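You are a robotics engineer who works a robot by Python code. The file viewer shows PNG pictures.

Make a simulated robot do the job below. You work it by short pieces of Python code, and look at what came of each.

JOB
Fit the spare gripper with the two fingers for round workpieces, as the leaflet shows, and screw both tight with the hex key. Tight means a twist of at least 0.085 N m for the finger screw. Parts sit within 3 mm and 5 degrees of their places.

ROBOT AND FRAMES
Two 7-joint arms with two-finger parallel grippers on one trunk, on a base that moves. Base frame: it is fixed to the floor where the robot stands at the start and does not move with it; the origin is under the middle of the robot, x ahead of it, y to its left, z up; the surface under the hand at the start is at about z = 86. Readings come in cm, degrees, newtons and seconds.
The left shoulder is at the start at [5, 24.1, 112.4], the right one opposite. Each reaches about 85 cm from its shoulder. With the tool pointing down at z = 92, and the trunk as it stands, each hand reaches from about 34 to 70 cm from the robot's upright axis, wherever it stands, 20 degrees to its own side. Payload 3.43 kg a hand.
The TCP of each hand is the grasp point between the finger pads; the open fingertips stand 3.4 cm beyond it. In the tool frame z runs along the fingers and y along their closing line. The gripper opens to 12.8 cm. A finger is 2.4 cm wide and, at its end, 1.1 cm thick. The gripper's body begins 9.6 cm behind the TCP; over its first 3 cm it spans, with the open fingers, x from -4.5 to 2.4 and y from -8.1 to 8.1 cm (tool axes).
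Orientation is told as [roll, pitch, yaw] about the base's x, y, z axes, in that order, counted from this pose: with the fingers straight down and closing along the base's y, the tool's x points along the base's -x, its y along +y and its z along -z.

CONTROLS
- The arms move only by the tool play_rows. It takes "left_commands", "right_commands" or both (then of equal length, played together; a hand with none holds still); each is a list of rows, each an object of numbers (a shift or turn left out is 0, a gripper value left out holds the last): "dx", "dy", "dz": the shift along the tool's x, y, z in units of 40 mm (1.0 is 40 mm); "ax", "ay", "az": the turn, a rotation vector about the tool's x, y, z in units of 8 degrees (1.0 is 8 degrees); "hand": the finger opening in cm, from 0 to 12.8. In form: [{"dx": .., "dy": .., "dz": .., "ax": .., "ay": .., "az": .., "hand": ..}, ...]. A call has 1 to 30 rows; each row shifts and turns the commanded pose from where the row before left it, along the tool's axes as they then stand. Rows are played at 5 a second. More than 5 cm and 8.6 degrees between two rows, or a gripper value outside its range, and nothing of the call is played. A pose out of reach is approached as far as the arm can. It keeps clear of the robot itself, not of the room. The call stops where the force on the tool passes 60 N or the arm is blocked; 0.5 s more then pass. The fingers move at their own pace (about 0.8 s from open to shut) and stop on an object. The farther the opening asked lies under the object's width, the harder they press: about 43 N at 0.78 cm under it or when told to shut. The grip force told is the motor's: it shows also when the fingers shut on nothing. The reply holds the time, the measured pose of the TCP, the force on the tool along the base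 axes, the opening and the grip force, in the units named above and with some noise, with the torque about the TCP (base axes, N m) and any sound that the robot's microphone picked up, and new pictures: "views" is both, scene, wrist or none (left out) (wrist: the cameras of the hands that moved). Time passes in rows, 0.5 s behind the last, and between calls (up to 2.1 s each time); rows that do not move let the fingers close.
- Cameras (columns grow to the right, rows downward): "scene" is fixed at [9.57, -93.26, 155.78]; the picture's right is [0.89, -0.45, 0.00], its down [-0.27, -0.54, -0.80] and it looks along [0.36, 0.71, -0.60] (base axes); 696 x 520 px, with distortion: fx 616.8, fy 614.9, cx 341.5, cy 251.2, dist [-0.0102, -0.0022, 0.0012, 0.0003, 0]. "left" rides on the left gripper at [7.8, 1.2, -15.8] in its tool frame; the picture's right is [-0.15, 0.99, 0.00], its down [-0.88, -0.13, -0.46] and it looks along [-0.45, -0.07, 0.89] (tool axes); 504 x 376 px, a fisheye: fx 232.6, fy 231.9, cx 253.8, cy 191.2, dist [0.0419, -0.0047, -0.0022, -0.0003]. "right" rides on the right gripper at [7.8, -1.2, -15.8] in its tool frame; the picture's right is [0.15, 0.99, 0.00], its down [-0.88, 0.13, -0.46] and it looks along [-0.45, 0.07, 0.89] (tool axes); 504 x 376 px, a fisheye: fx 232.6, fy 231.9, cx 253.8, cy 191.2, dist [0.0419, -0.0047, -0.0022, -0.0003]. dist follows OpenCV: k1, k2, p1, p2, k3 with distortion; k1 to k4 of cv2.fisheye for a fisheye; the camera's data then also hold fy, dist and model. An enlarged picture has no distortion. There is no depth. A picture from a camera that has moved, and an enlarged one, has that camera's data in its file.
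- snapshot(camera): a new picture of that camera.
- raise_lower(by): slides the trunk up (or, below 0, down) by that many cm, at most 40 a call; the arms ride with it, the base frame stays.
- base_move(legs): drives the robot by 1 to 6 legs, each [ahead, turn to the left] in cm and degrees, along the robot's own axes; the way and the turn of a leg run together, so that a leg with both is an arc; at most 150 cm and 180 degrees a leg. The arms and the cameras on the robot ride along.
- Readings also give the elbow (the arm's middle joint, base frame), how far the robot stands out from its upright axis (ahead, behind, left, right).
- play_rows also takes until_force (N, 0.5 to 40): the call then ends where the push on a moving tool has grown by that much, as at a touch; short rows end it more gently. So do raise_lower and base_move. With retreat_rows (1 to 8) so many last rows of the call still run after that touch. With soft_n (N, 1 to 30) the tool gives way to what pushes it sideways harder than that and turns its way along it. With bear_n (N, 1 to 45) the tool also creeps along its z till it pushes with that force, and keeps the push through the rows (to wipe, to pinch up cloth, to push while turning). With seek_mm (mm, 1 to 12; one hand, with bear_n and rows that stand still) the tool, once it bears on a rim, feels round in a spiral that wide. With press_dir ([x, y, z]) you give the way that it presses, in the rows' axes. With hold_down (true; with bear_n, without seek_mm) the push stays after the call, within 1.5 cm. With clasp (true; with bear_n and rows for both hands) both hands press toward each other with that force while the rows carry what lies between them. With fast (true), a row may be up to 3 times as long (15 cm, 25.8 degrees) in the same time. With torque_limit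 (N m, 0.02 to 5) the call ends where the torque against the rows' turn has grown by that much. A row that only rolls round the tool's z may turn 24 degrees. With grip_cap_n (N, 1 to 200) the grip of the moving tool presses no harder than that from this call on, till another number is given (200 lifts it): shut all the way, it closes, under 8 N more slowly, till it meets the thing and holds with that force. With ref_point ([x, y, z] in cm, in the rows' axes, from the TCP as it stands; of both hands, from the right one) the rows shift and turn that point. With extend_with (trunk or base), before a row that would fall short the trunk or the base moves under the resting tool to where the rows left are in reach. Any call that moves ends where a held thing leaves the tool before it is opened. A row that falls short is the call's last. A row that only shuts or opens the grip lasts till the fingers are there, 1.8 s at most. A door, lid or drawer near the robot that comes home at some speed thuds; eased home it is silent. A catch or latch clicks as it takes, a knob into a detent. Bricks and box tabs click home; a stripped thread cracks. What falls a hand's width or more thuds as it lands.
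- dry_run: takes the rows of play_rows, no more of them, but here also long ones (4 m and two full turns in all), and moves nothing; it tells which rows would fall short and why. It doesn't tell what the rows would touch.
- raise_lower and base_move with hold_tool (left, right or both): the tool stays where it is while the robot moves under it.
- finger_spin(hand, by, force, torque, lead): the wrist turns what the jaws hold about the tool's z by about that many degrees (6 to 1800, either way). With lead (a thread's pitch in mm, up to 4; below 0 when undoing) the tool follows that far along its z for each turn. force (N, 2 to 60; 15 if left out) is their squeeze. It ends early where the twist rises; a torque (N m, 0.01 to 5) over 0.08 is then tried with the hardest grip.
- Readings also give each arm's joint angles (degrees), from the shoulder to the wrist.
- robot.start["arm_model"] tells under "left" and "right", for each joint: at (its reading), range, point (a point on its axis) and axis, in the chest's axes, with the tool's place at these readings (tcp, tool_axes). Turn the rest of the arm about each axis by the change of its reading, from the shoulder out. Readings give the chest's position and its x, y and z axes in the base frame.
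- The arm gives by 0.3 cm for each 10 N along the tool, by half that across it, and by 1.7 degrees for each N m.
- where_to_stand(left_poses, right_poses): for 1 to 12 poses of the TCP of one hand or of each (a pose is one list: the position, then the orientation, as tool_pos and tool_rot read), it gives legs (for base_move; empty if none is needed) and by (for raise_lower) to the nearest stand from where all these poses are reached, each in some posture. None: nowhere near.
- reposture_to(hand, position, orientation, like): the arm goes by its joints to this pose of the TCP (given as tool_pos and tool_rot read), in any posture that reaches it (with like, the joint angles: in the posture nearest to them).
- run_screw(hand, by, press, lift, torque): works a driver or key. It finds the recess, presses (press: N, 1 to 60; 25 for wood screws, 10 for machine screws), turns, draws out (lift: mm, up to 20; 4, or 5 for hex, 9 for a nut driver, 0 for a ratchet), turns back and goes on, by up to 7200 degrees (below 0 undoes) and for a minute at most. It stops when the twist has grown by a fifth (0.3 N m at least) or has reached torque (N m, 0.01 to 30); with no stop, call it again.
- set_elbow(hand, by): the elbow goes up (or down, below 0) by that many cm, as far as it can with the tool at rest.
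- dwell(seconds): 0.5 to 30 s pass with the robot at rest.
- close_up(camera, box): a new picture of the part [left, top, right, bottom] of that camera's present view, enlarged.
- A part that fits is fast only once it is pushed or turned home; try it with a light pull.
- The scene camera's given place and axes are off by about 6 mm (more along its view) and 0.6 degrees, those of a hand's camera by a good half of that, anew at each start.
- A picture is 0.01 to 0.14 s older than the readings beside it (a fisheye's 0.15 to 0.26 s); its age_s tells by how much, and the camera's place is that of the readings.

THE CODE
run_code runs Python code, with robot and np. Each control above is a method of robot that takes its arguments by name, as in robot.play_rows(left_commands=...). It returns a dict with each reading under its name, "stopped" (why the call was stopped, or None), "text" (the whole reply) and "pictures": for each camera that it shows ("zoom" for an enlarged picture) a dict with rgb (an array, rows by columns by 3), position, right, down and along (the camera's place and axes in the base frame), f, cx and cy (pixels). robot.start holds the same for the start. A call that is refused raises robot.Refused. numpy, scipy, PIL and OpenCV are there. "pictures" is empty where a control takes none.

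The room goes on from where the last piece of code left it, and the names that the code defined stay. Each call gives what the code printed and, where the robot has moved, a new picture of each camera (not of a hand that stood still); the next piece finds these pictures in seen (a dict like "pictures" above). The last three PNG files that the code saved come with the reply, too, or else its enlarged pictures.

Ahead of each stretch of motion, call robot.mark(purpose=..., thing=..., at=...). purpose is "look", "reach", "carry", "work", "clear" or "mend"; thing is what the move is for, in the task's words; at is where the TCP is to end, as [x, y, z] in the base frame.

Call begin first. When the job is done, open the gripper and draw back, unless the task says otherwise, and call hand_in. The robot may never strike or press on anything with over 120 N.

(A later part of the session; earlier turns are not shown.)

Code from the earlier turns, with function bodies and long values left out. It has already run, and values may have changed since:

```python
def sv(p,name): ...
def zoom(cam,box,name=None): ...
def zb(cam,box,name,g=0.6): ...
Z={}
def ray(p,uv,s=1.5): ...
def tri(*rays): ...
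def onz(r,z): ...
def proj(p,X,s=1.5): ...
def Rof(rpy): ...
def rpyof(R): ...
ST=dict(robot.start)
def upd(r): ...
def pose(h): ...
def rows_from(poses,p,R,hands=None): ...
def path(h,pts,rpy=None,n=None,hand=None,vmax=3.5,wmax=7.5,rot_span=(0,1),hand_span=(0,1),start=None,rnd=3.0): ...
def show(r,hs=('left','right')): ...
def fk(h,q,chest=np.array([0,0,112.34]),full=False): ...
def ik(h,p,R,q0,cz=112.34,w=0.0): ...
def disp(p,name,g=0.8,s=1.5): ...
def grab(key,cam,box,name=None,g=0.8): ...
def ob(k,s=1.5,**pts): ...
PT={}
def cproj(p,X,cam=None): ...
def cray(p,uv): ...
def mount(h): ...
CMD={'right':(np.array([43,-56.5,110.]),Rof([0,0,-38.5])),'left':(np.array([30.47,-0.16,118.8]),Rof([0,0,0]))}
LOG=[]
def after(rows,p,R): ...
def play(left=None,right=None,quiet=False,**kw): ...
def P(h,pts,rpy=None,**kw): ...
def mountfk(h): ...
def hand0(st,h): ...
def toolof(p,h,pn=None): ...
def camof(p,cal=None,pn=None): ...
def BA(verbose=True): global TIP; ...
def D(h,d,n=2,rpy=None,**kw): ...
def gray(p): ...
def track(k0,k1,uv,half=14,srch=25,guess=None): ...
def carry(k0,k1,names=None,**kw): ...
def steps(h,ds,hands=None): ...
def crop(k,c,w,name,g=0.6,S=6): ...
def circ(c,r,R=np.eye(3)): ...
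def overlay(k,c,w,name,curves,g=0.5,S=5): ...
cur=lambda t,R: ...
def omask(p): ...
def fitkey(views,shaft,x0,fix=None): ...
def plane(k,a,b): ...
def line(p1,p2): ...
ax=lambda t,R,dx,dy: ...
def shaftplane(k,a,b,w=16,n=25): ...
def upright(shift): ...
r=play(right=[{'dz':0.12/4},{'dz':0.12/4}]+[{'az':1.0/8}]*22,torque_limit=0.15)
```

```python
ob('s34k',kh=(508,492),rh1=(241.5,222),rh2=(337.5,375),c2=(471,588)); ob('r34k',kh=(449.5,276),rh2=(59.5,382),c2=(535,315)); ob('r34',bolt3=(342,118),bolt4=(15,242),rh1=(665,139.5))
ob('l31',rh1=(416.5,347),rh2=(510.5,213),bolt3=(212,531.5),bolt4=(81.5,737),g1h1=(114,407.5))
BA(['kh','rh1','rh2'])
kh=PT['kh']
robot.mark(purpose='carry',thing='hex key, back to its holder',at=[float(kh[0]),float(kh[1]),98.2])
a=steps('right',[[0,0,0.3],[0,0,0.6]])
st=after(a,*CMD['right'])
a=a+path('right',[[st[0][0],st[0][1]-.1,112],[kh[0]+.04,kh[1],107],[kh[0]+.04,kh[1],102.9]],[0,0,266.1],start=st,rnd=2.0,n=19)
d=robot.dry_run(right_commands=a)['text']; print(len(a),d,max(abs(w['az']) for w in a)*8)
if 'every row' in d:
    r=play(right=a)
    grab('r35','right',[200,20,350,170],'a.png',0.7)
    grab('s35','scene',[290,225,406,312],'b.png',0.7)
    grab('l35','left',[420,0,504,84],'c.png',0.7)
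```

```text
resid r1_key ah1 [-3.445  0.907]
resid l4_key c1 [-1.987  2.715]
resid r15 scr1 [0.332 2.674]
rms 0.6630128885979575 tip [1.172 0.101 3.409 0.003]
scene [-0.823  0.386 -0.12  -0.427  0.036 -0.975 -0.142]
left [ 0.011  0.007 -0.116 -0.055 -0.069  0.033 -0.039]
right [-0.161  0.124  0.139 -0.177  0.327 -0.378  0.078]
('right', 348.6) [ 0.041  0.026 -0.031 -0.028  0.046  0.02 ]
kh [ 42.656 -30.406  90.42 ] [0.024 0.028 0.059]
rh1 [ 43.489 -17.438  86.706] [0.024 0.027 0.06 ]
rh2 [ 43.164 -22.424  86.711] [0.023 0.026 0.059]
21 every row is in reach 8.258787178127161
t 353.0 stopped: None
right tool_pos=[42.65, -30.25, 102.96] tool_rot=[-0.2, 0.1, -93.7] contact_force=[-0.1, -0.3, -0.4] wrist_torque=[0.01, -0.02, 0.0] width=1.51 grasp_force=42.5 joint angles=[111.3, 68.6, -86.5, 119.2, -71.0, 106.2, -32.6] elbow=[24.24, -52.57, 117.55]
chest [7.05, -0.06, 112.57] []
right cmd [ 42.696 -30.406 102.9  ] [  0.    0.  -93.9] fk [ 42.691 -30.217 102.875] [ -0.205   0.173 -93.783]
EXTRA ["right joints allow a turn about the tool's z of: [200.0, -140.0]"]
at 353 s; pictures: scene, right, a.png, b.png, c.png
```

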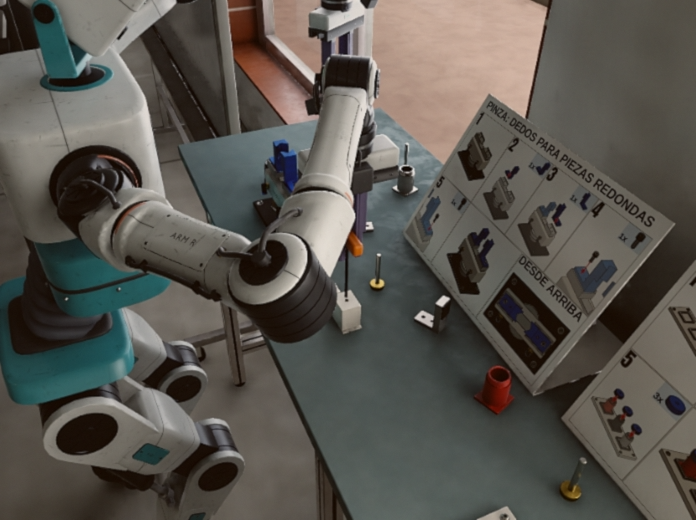

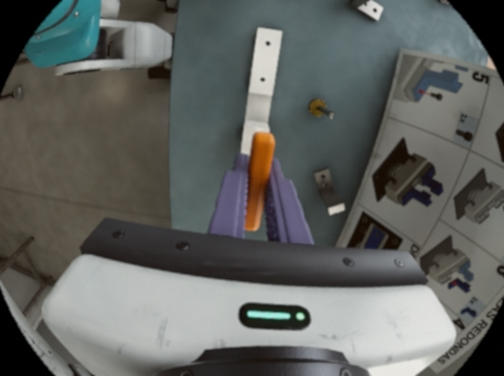

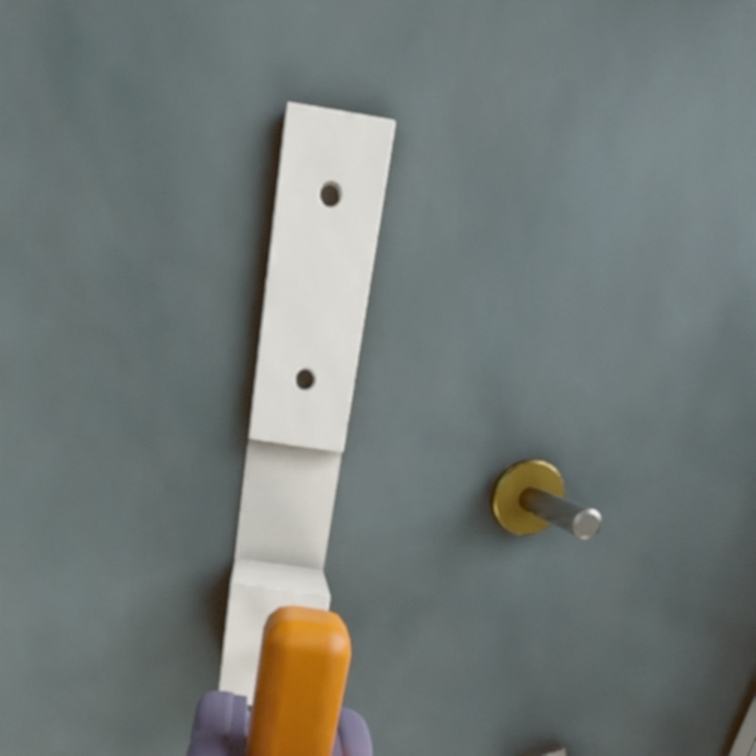

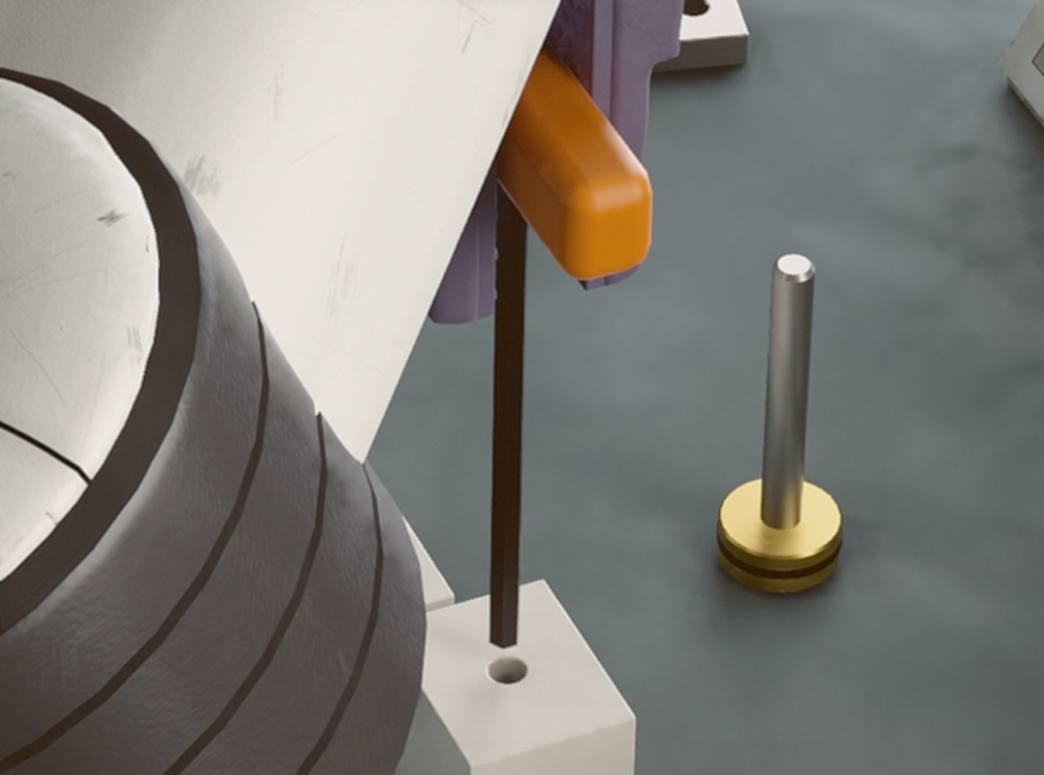

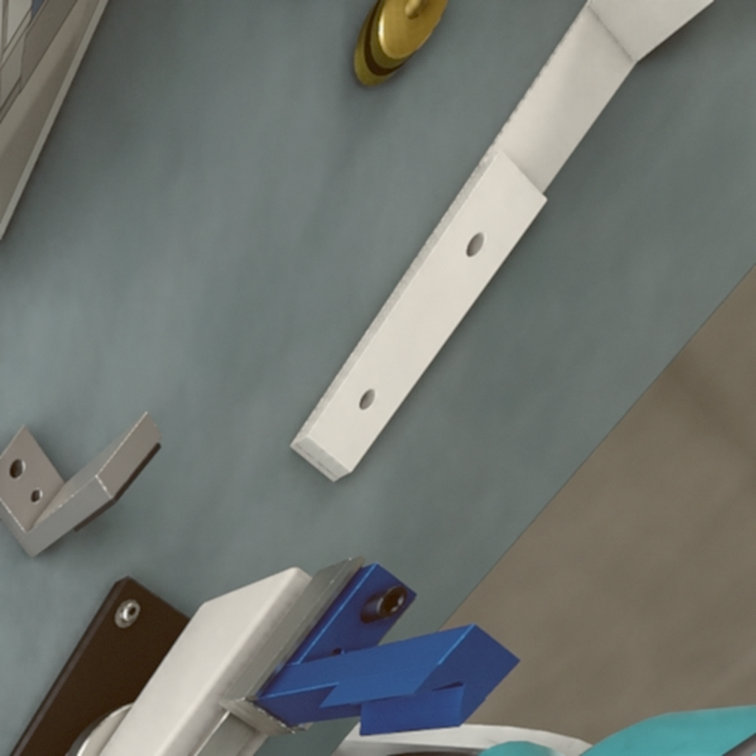

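```python
ob('r35',rh1=(330.5,193.5),rh2=(305,379),rod=(588,524)); ob('s35',kh=(507.5,670),rod=(794,264),Tr_mp=(587,289,2))
BA(['kh'])
t,R=toolof(Z['r35'],'right'); print(t,rpyof(R))
tip=t+R@[0.03,-0.04,11.72]; print(tip-PT['kh'],cproj(Z['s35'],tip))
n_,c_=shaftplane('s35',(510,340),(503.5,625),22); print(n_,n_@tip-c_)
overlay('s35',(505,650),50,'a.png',[(circ(tip,.22),'yellow'),(circ(tip+[0,0,.08],.28),'red'),(circ(PT['kh'],.37),'cyan')],S=7)
```

```text
resid r1_key ah1 [-3.537  0.886]
resid l4_key c1 [-1.926  2.738]
resid r15 scr1 [0.361 2.675]
rms 0.6756822943194729 tip [1.171 0.098 3.409 0.005]
scene [-0.825  0.378 -0.11  -0.414  0.037 -0.964 -0.141]
left [ 0.012  0.011 -0.112 -0.056 -0.072  0.042 -0.038]
right [-0.163  0.128  0.157 -0.176  0.325 -0.368  0.07 ]
('right', 353.0) [-0.028 -0.076 -0.13   0.042 -0.054  0.043]
kh [ 42.644 -30.405  90.419] [0.022 0.027 0.058]
[ 42.724 -30.335 102.969] [ -0.124   0.114 -93.871]
[0.019 0.128 0.83 ] [506.166 630.543]
s35 [508.669 339.97 ] [503.24  624.994] 30.0 27.75
[-0.881  0.473  0.004] -0.054011668172805116
at 353 s; pictures: a.png
```

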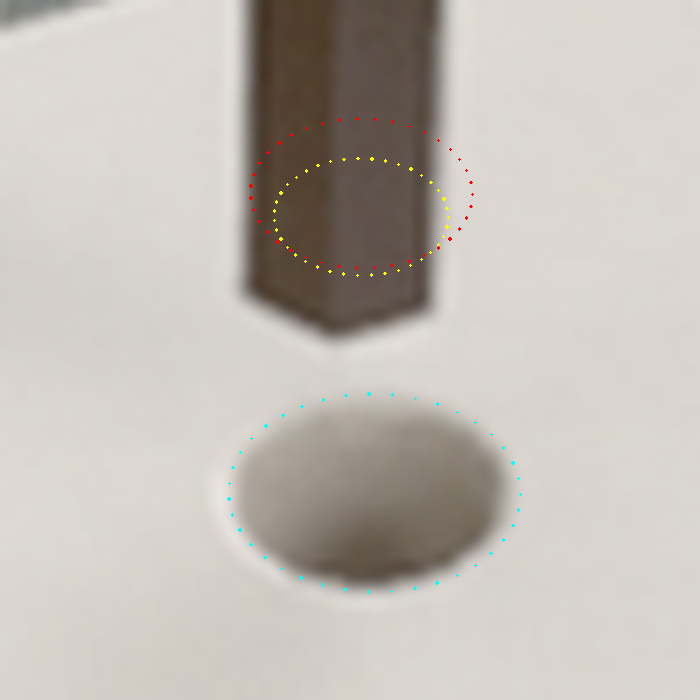

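```python
r=play(right=D('right',[0.03,-0.14,-0.38]))
grab('r36','right',[200,20,350,170]); grab('s36','scene',[290,225,406,312])
carry('r35','r36'); BA([])
t,R=toolof(Z['r36'],'right'); print(t,rpyof(R))
tip=t+R@[0.05,-0.085,11.92]; print(tip-PT['kh'])
overlay('s36',(505,650),50,'a.png',[(circ(tip,.27),'yellow'),(circ(PT['kh'],.37),'cyan')],S=7)
```

```text
t 353.7 stopped: None
right tool_pos=[42.73, -30.41, 102.6] tool_rot=[-0.1, 0.1, -93.9] contact_force=[0.6, 0.1, -0.4] wrist_torque=[0.02, 0.01, -0.04] width=1.51 grasp_force=42.9 joint angles=[110.8, 69.0, -86.7, 119.4, -71.6, 105.8, -32.9] elbow=[24.29, -52.39, 117.48]
chest [7.05, -0.06, 112.57] []
right cmd [ 42.726 -30.546 102.52 ] [  0.    0.  -93.9] fk [ 42.749 -30.389 102.468] [ -0.183   0.146 -93.868]
EXTRA ["right joints allow a turn about the tool's z of: [200.0, -140.0]"]
r36 rh1 [331.8 185.7] 1.0
r36 rh2 [304.3 374.1] 0.99
r36 rod [590.1 522.7] 0.97
resid r1_key ah1 [-3.51   0.874]
resid l4_key c1 [-1.93   2.745]
resid r15 scr1 [0.359 2.645]
rms 0.6743613735648062 tip [1.171 0.098 3.409 0.005]
scene [-0.822  0.379 -0.109 -0.418  0.044 -0.965 -0.131]
left [ 0.012  0.01  -0.111 -0.055 -0.072  0.043 -0.037]
right [-0.161  0.127  0.16  -0.176  0.325 -0.37   0.072]
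[ 42.787 -30.463 102.572] [ -0.129   0.122 -93.885]
[0.039 0.024 0.234]
at 354 s; pictures: scene, right, a.png
```

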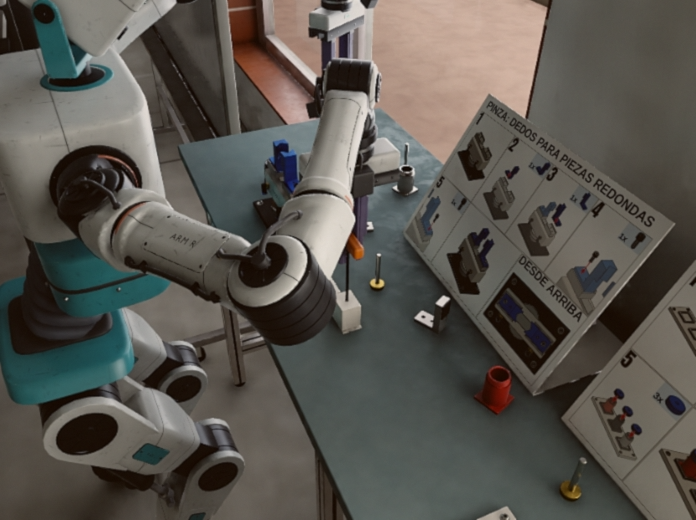

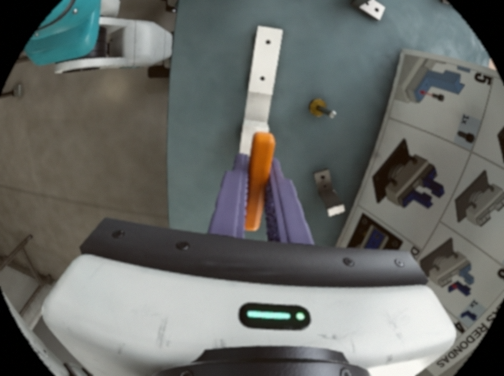

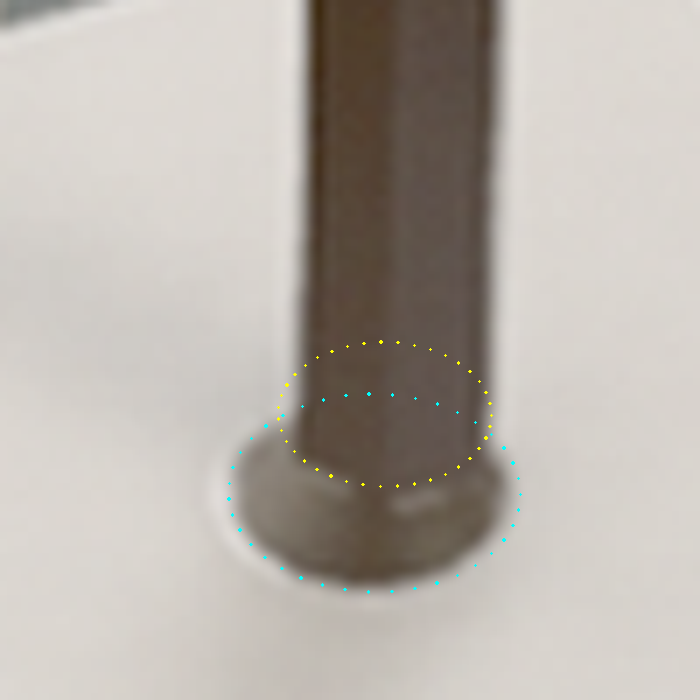

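```python
r=play(right=steps('right',[[-0.06,0.01,-0.08],[0,0,-0.14],[0,0,-0.16],[0,0,-0.22]]+[[0,0,-0.45]]*7+[[0,0,-0.3],[0,0,-0.2],[0,0,-0.15],[0,0,-0.1]]+[[0,0,0]]*2),until_force=5)
grab('s37','scene',[290,235,406,322],'a.png',0.7)
```

```text
t 357.3 stopped: None
right tool_pos=[42.67, -30.61, 98.11] tool_rot=[-0.1, 0.3, -93.8] contact_force=[0.5, 1.5, 1.3] wrist_torque=[0.05, -0.06, 0.02] width=1.51 grasp_force=42.6 joint angles=[105.5, 71.4, -88.8, 122.9, -76.9, 100.3, -33.3] elbow=[23.54, -52.79, 116.06]
chest [7.05, -0.05, 112.58] []
right cmd [ 42.666 -30.536  98.02 ] [  0.    0.  -93.9] fk [ 42.717 -30.442  98.108] [  0.008   0.3   -93.914]
EXTRA ['left_mean force: [-0.57, 0.34, 0.35]', 'right_mean force: [-0.03, 0.7, 1.58]', "right joints allow a turn about the tool's z of: [200.0, -140.0]"]
at 357 s; pictures: scene, right, a.png
```

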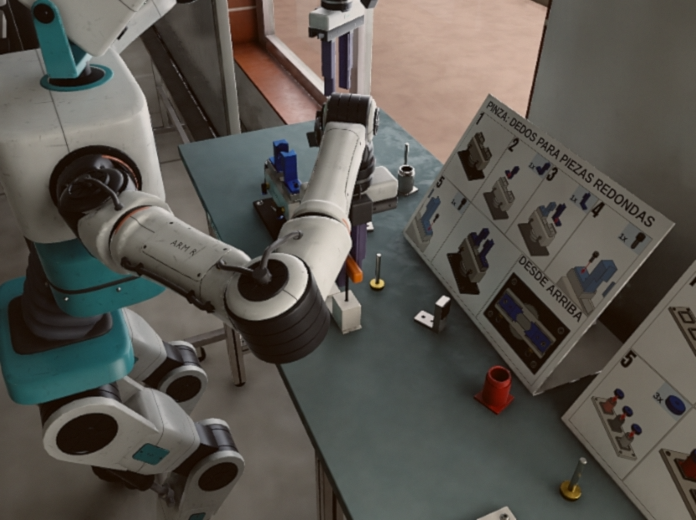

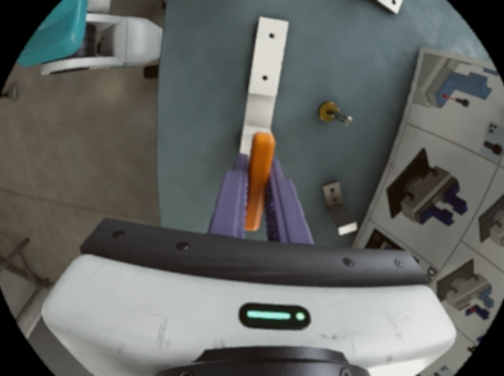

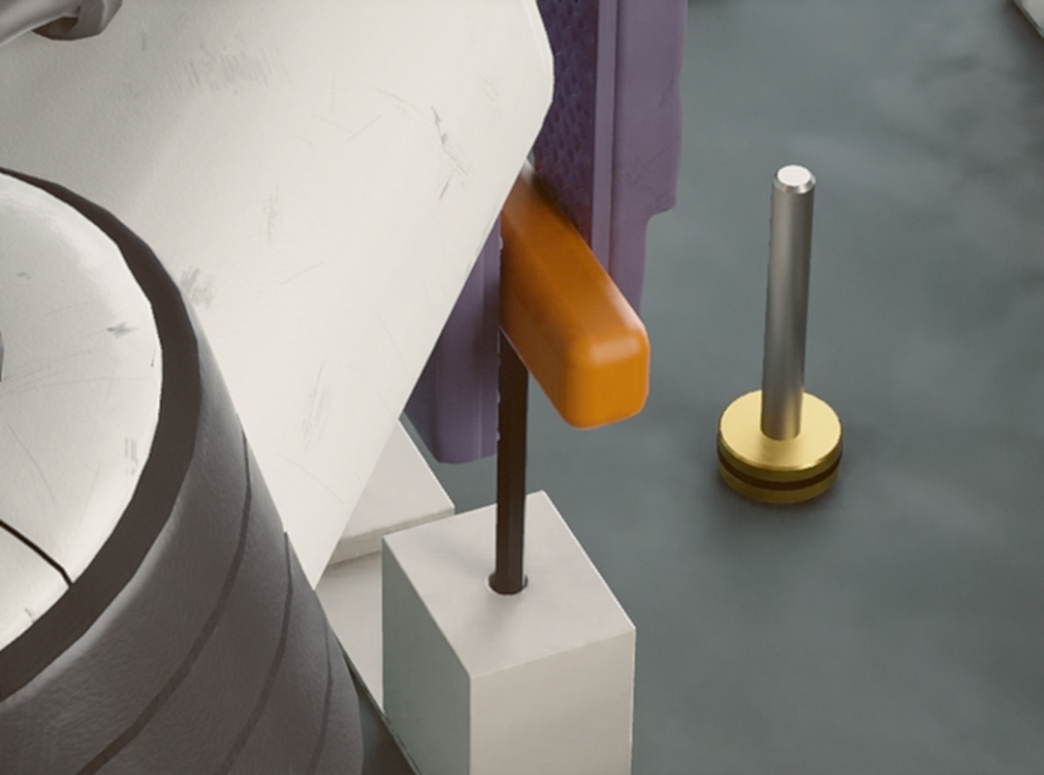

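```python
robot.mark(purpose='clear',thing='hex key',at=[42.7,-30.5,111])
a=[{'hand':5.0}]+P('right',[CMD['right'][0]+[0,0,13]],hand=9.0)
d=robot.dry_run(right_commands=a)['text']; print(d)
if 'every row' in d:
    r=play(right=a)
    grab('s38','scene',[290,235,426,337],'a.png',0.7)
    grab('l38','left',[378,48,488,158],'b.png',0.6)
print([l for t_ in LOG for l in t_.split('\n') if any(w in l.lower() for w in('sound','crack','thud','click'))])
```

```text
every row is in reach
t 359.7 stopped: None
right tool_pos=[42.55, -30.39, 111.12] tool_rot=[-0.2, 0.2, -93.8] contact_force=[0.7, -0.1, -0.1] wrist_torque=[0.02, 0.0, 0.02] width=9.02 grasp_force=0.1 joint angles=[124.7, 63.4, -88.6, 110.1, -62.2, 114.0, -33.1] elbow=[25.08, -50.89, 121.44]
chest [6.96, 0.04, 112.77] []
right cmd [ 42.666 -30.536 111.02 ] [  0.    0.  -93.9] fk [ 42.51  -30.301 111.247] [ -0.156   0.276 -93.884]
EXTRA ["right joints allow a turn about the tool's z of: [210.0, -140.0]"]
[]
at 360 s; pictures: scene, right, a.png, b.png
```

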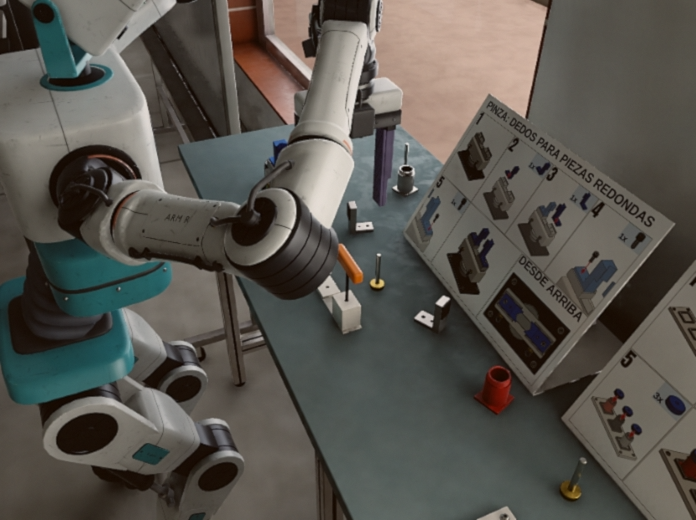

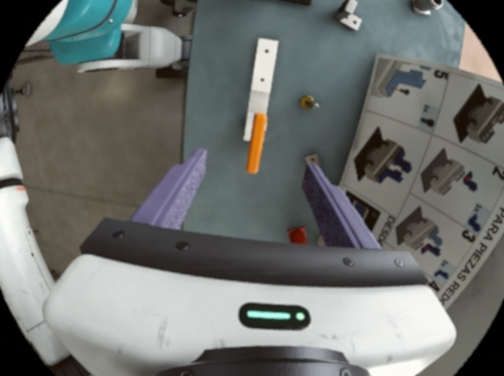

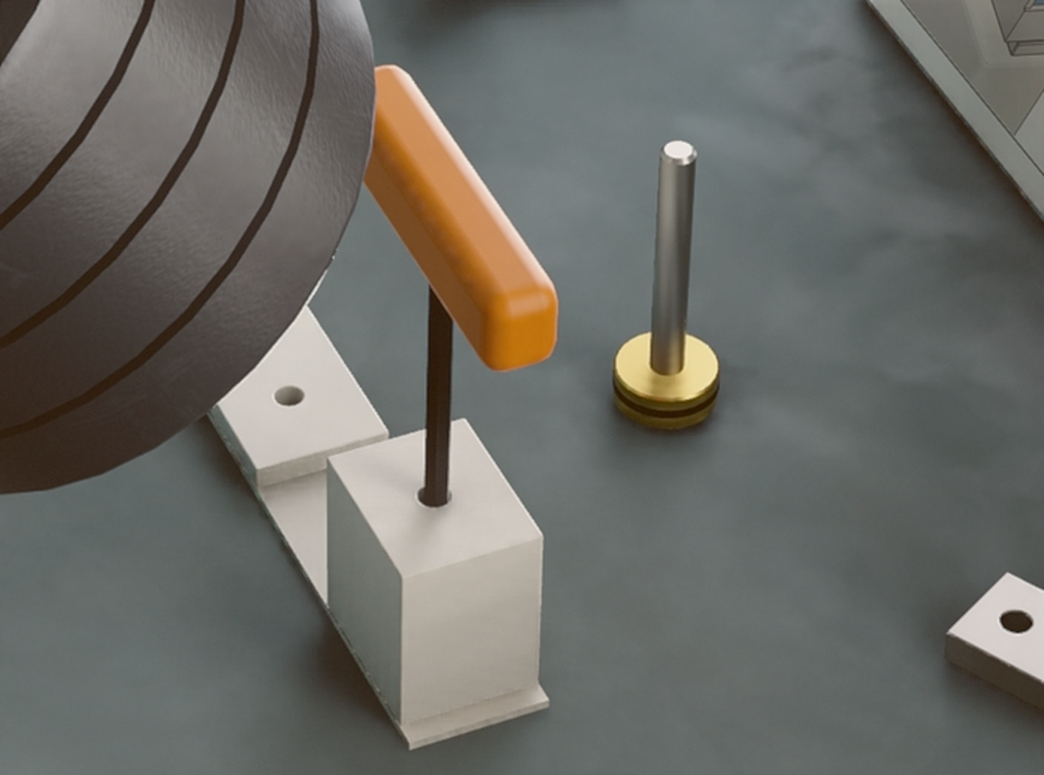

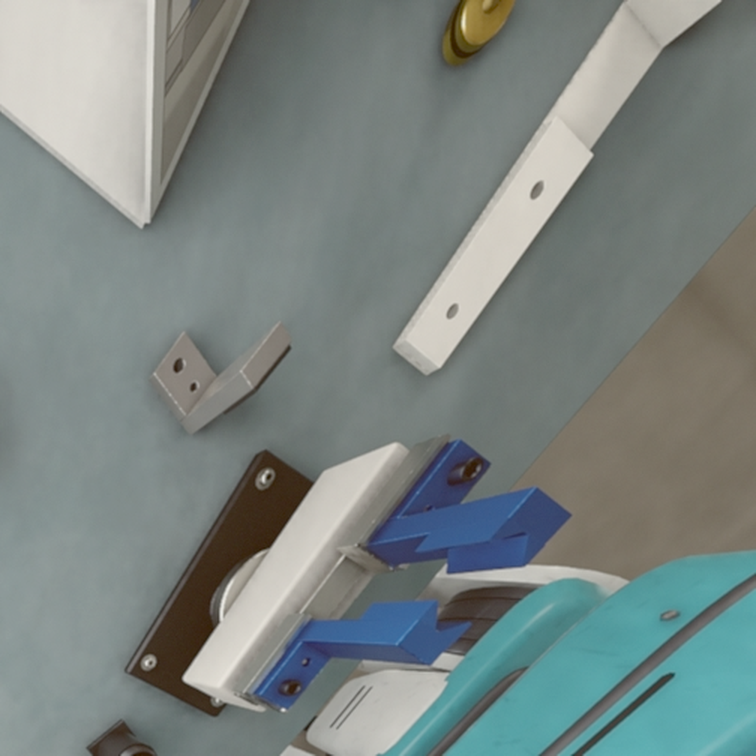

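Request:
hand_in()

```text
Handed in.
```

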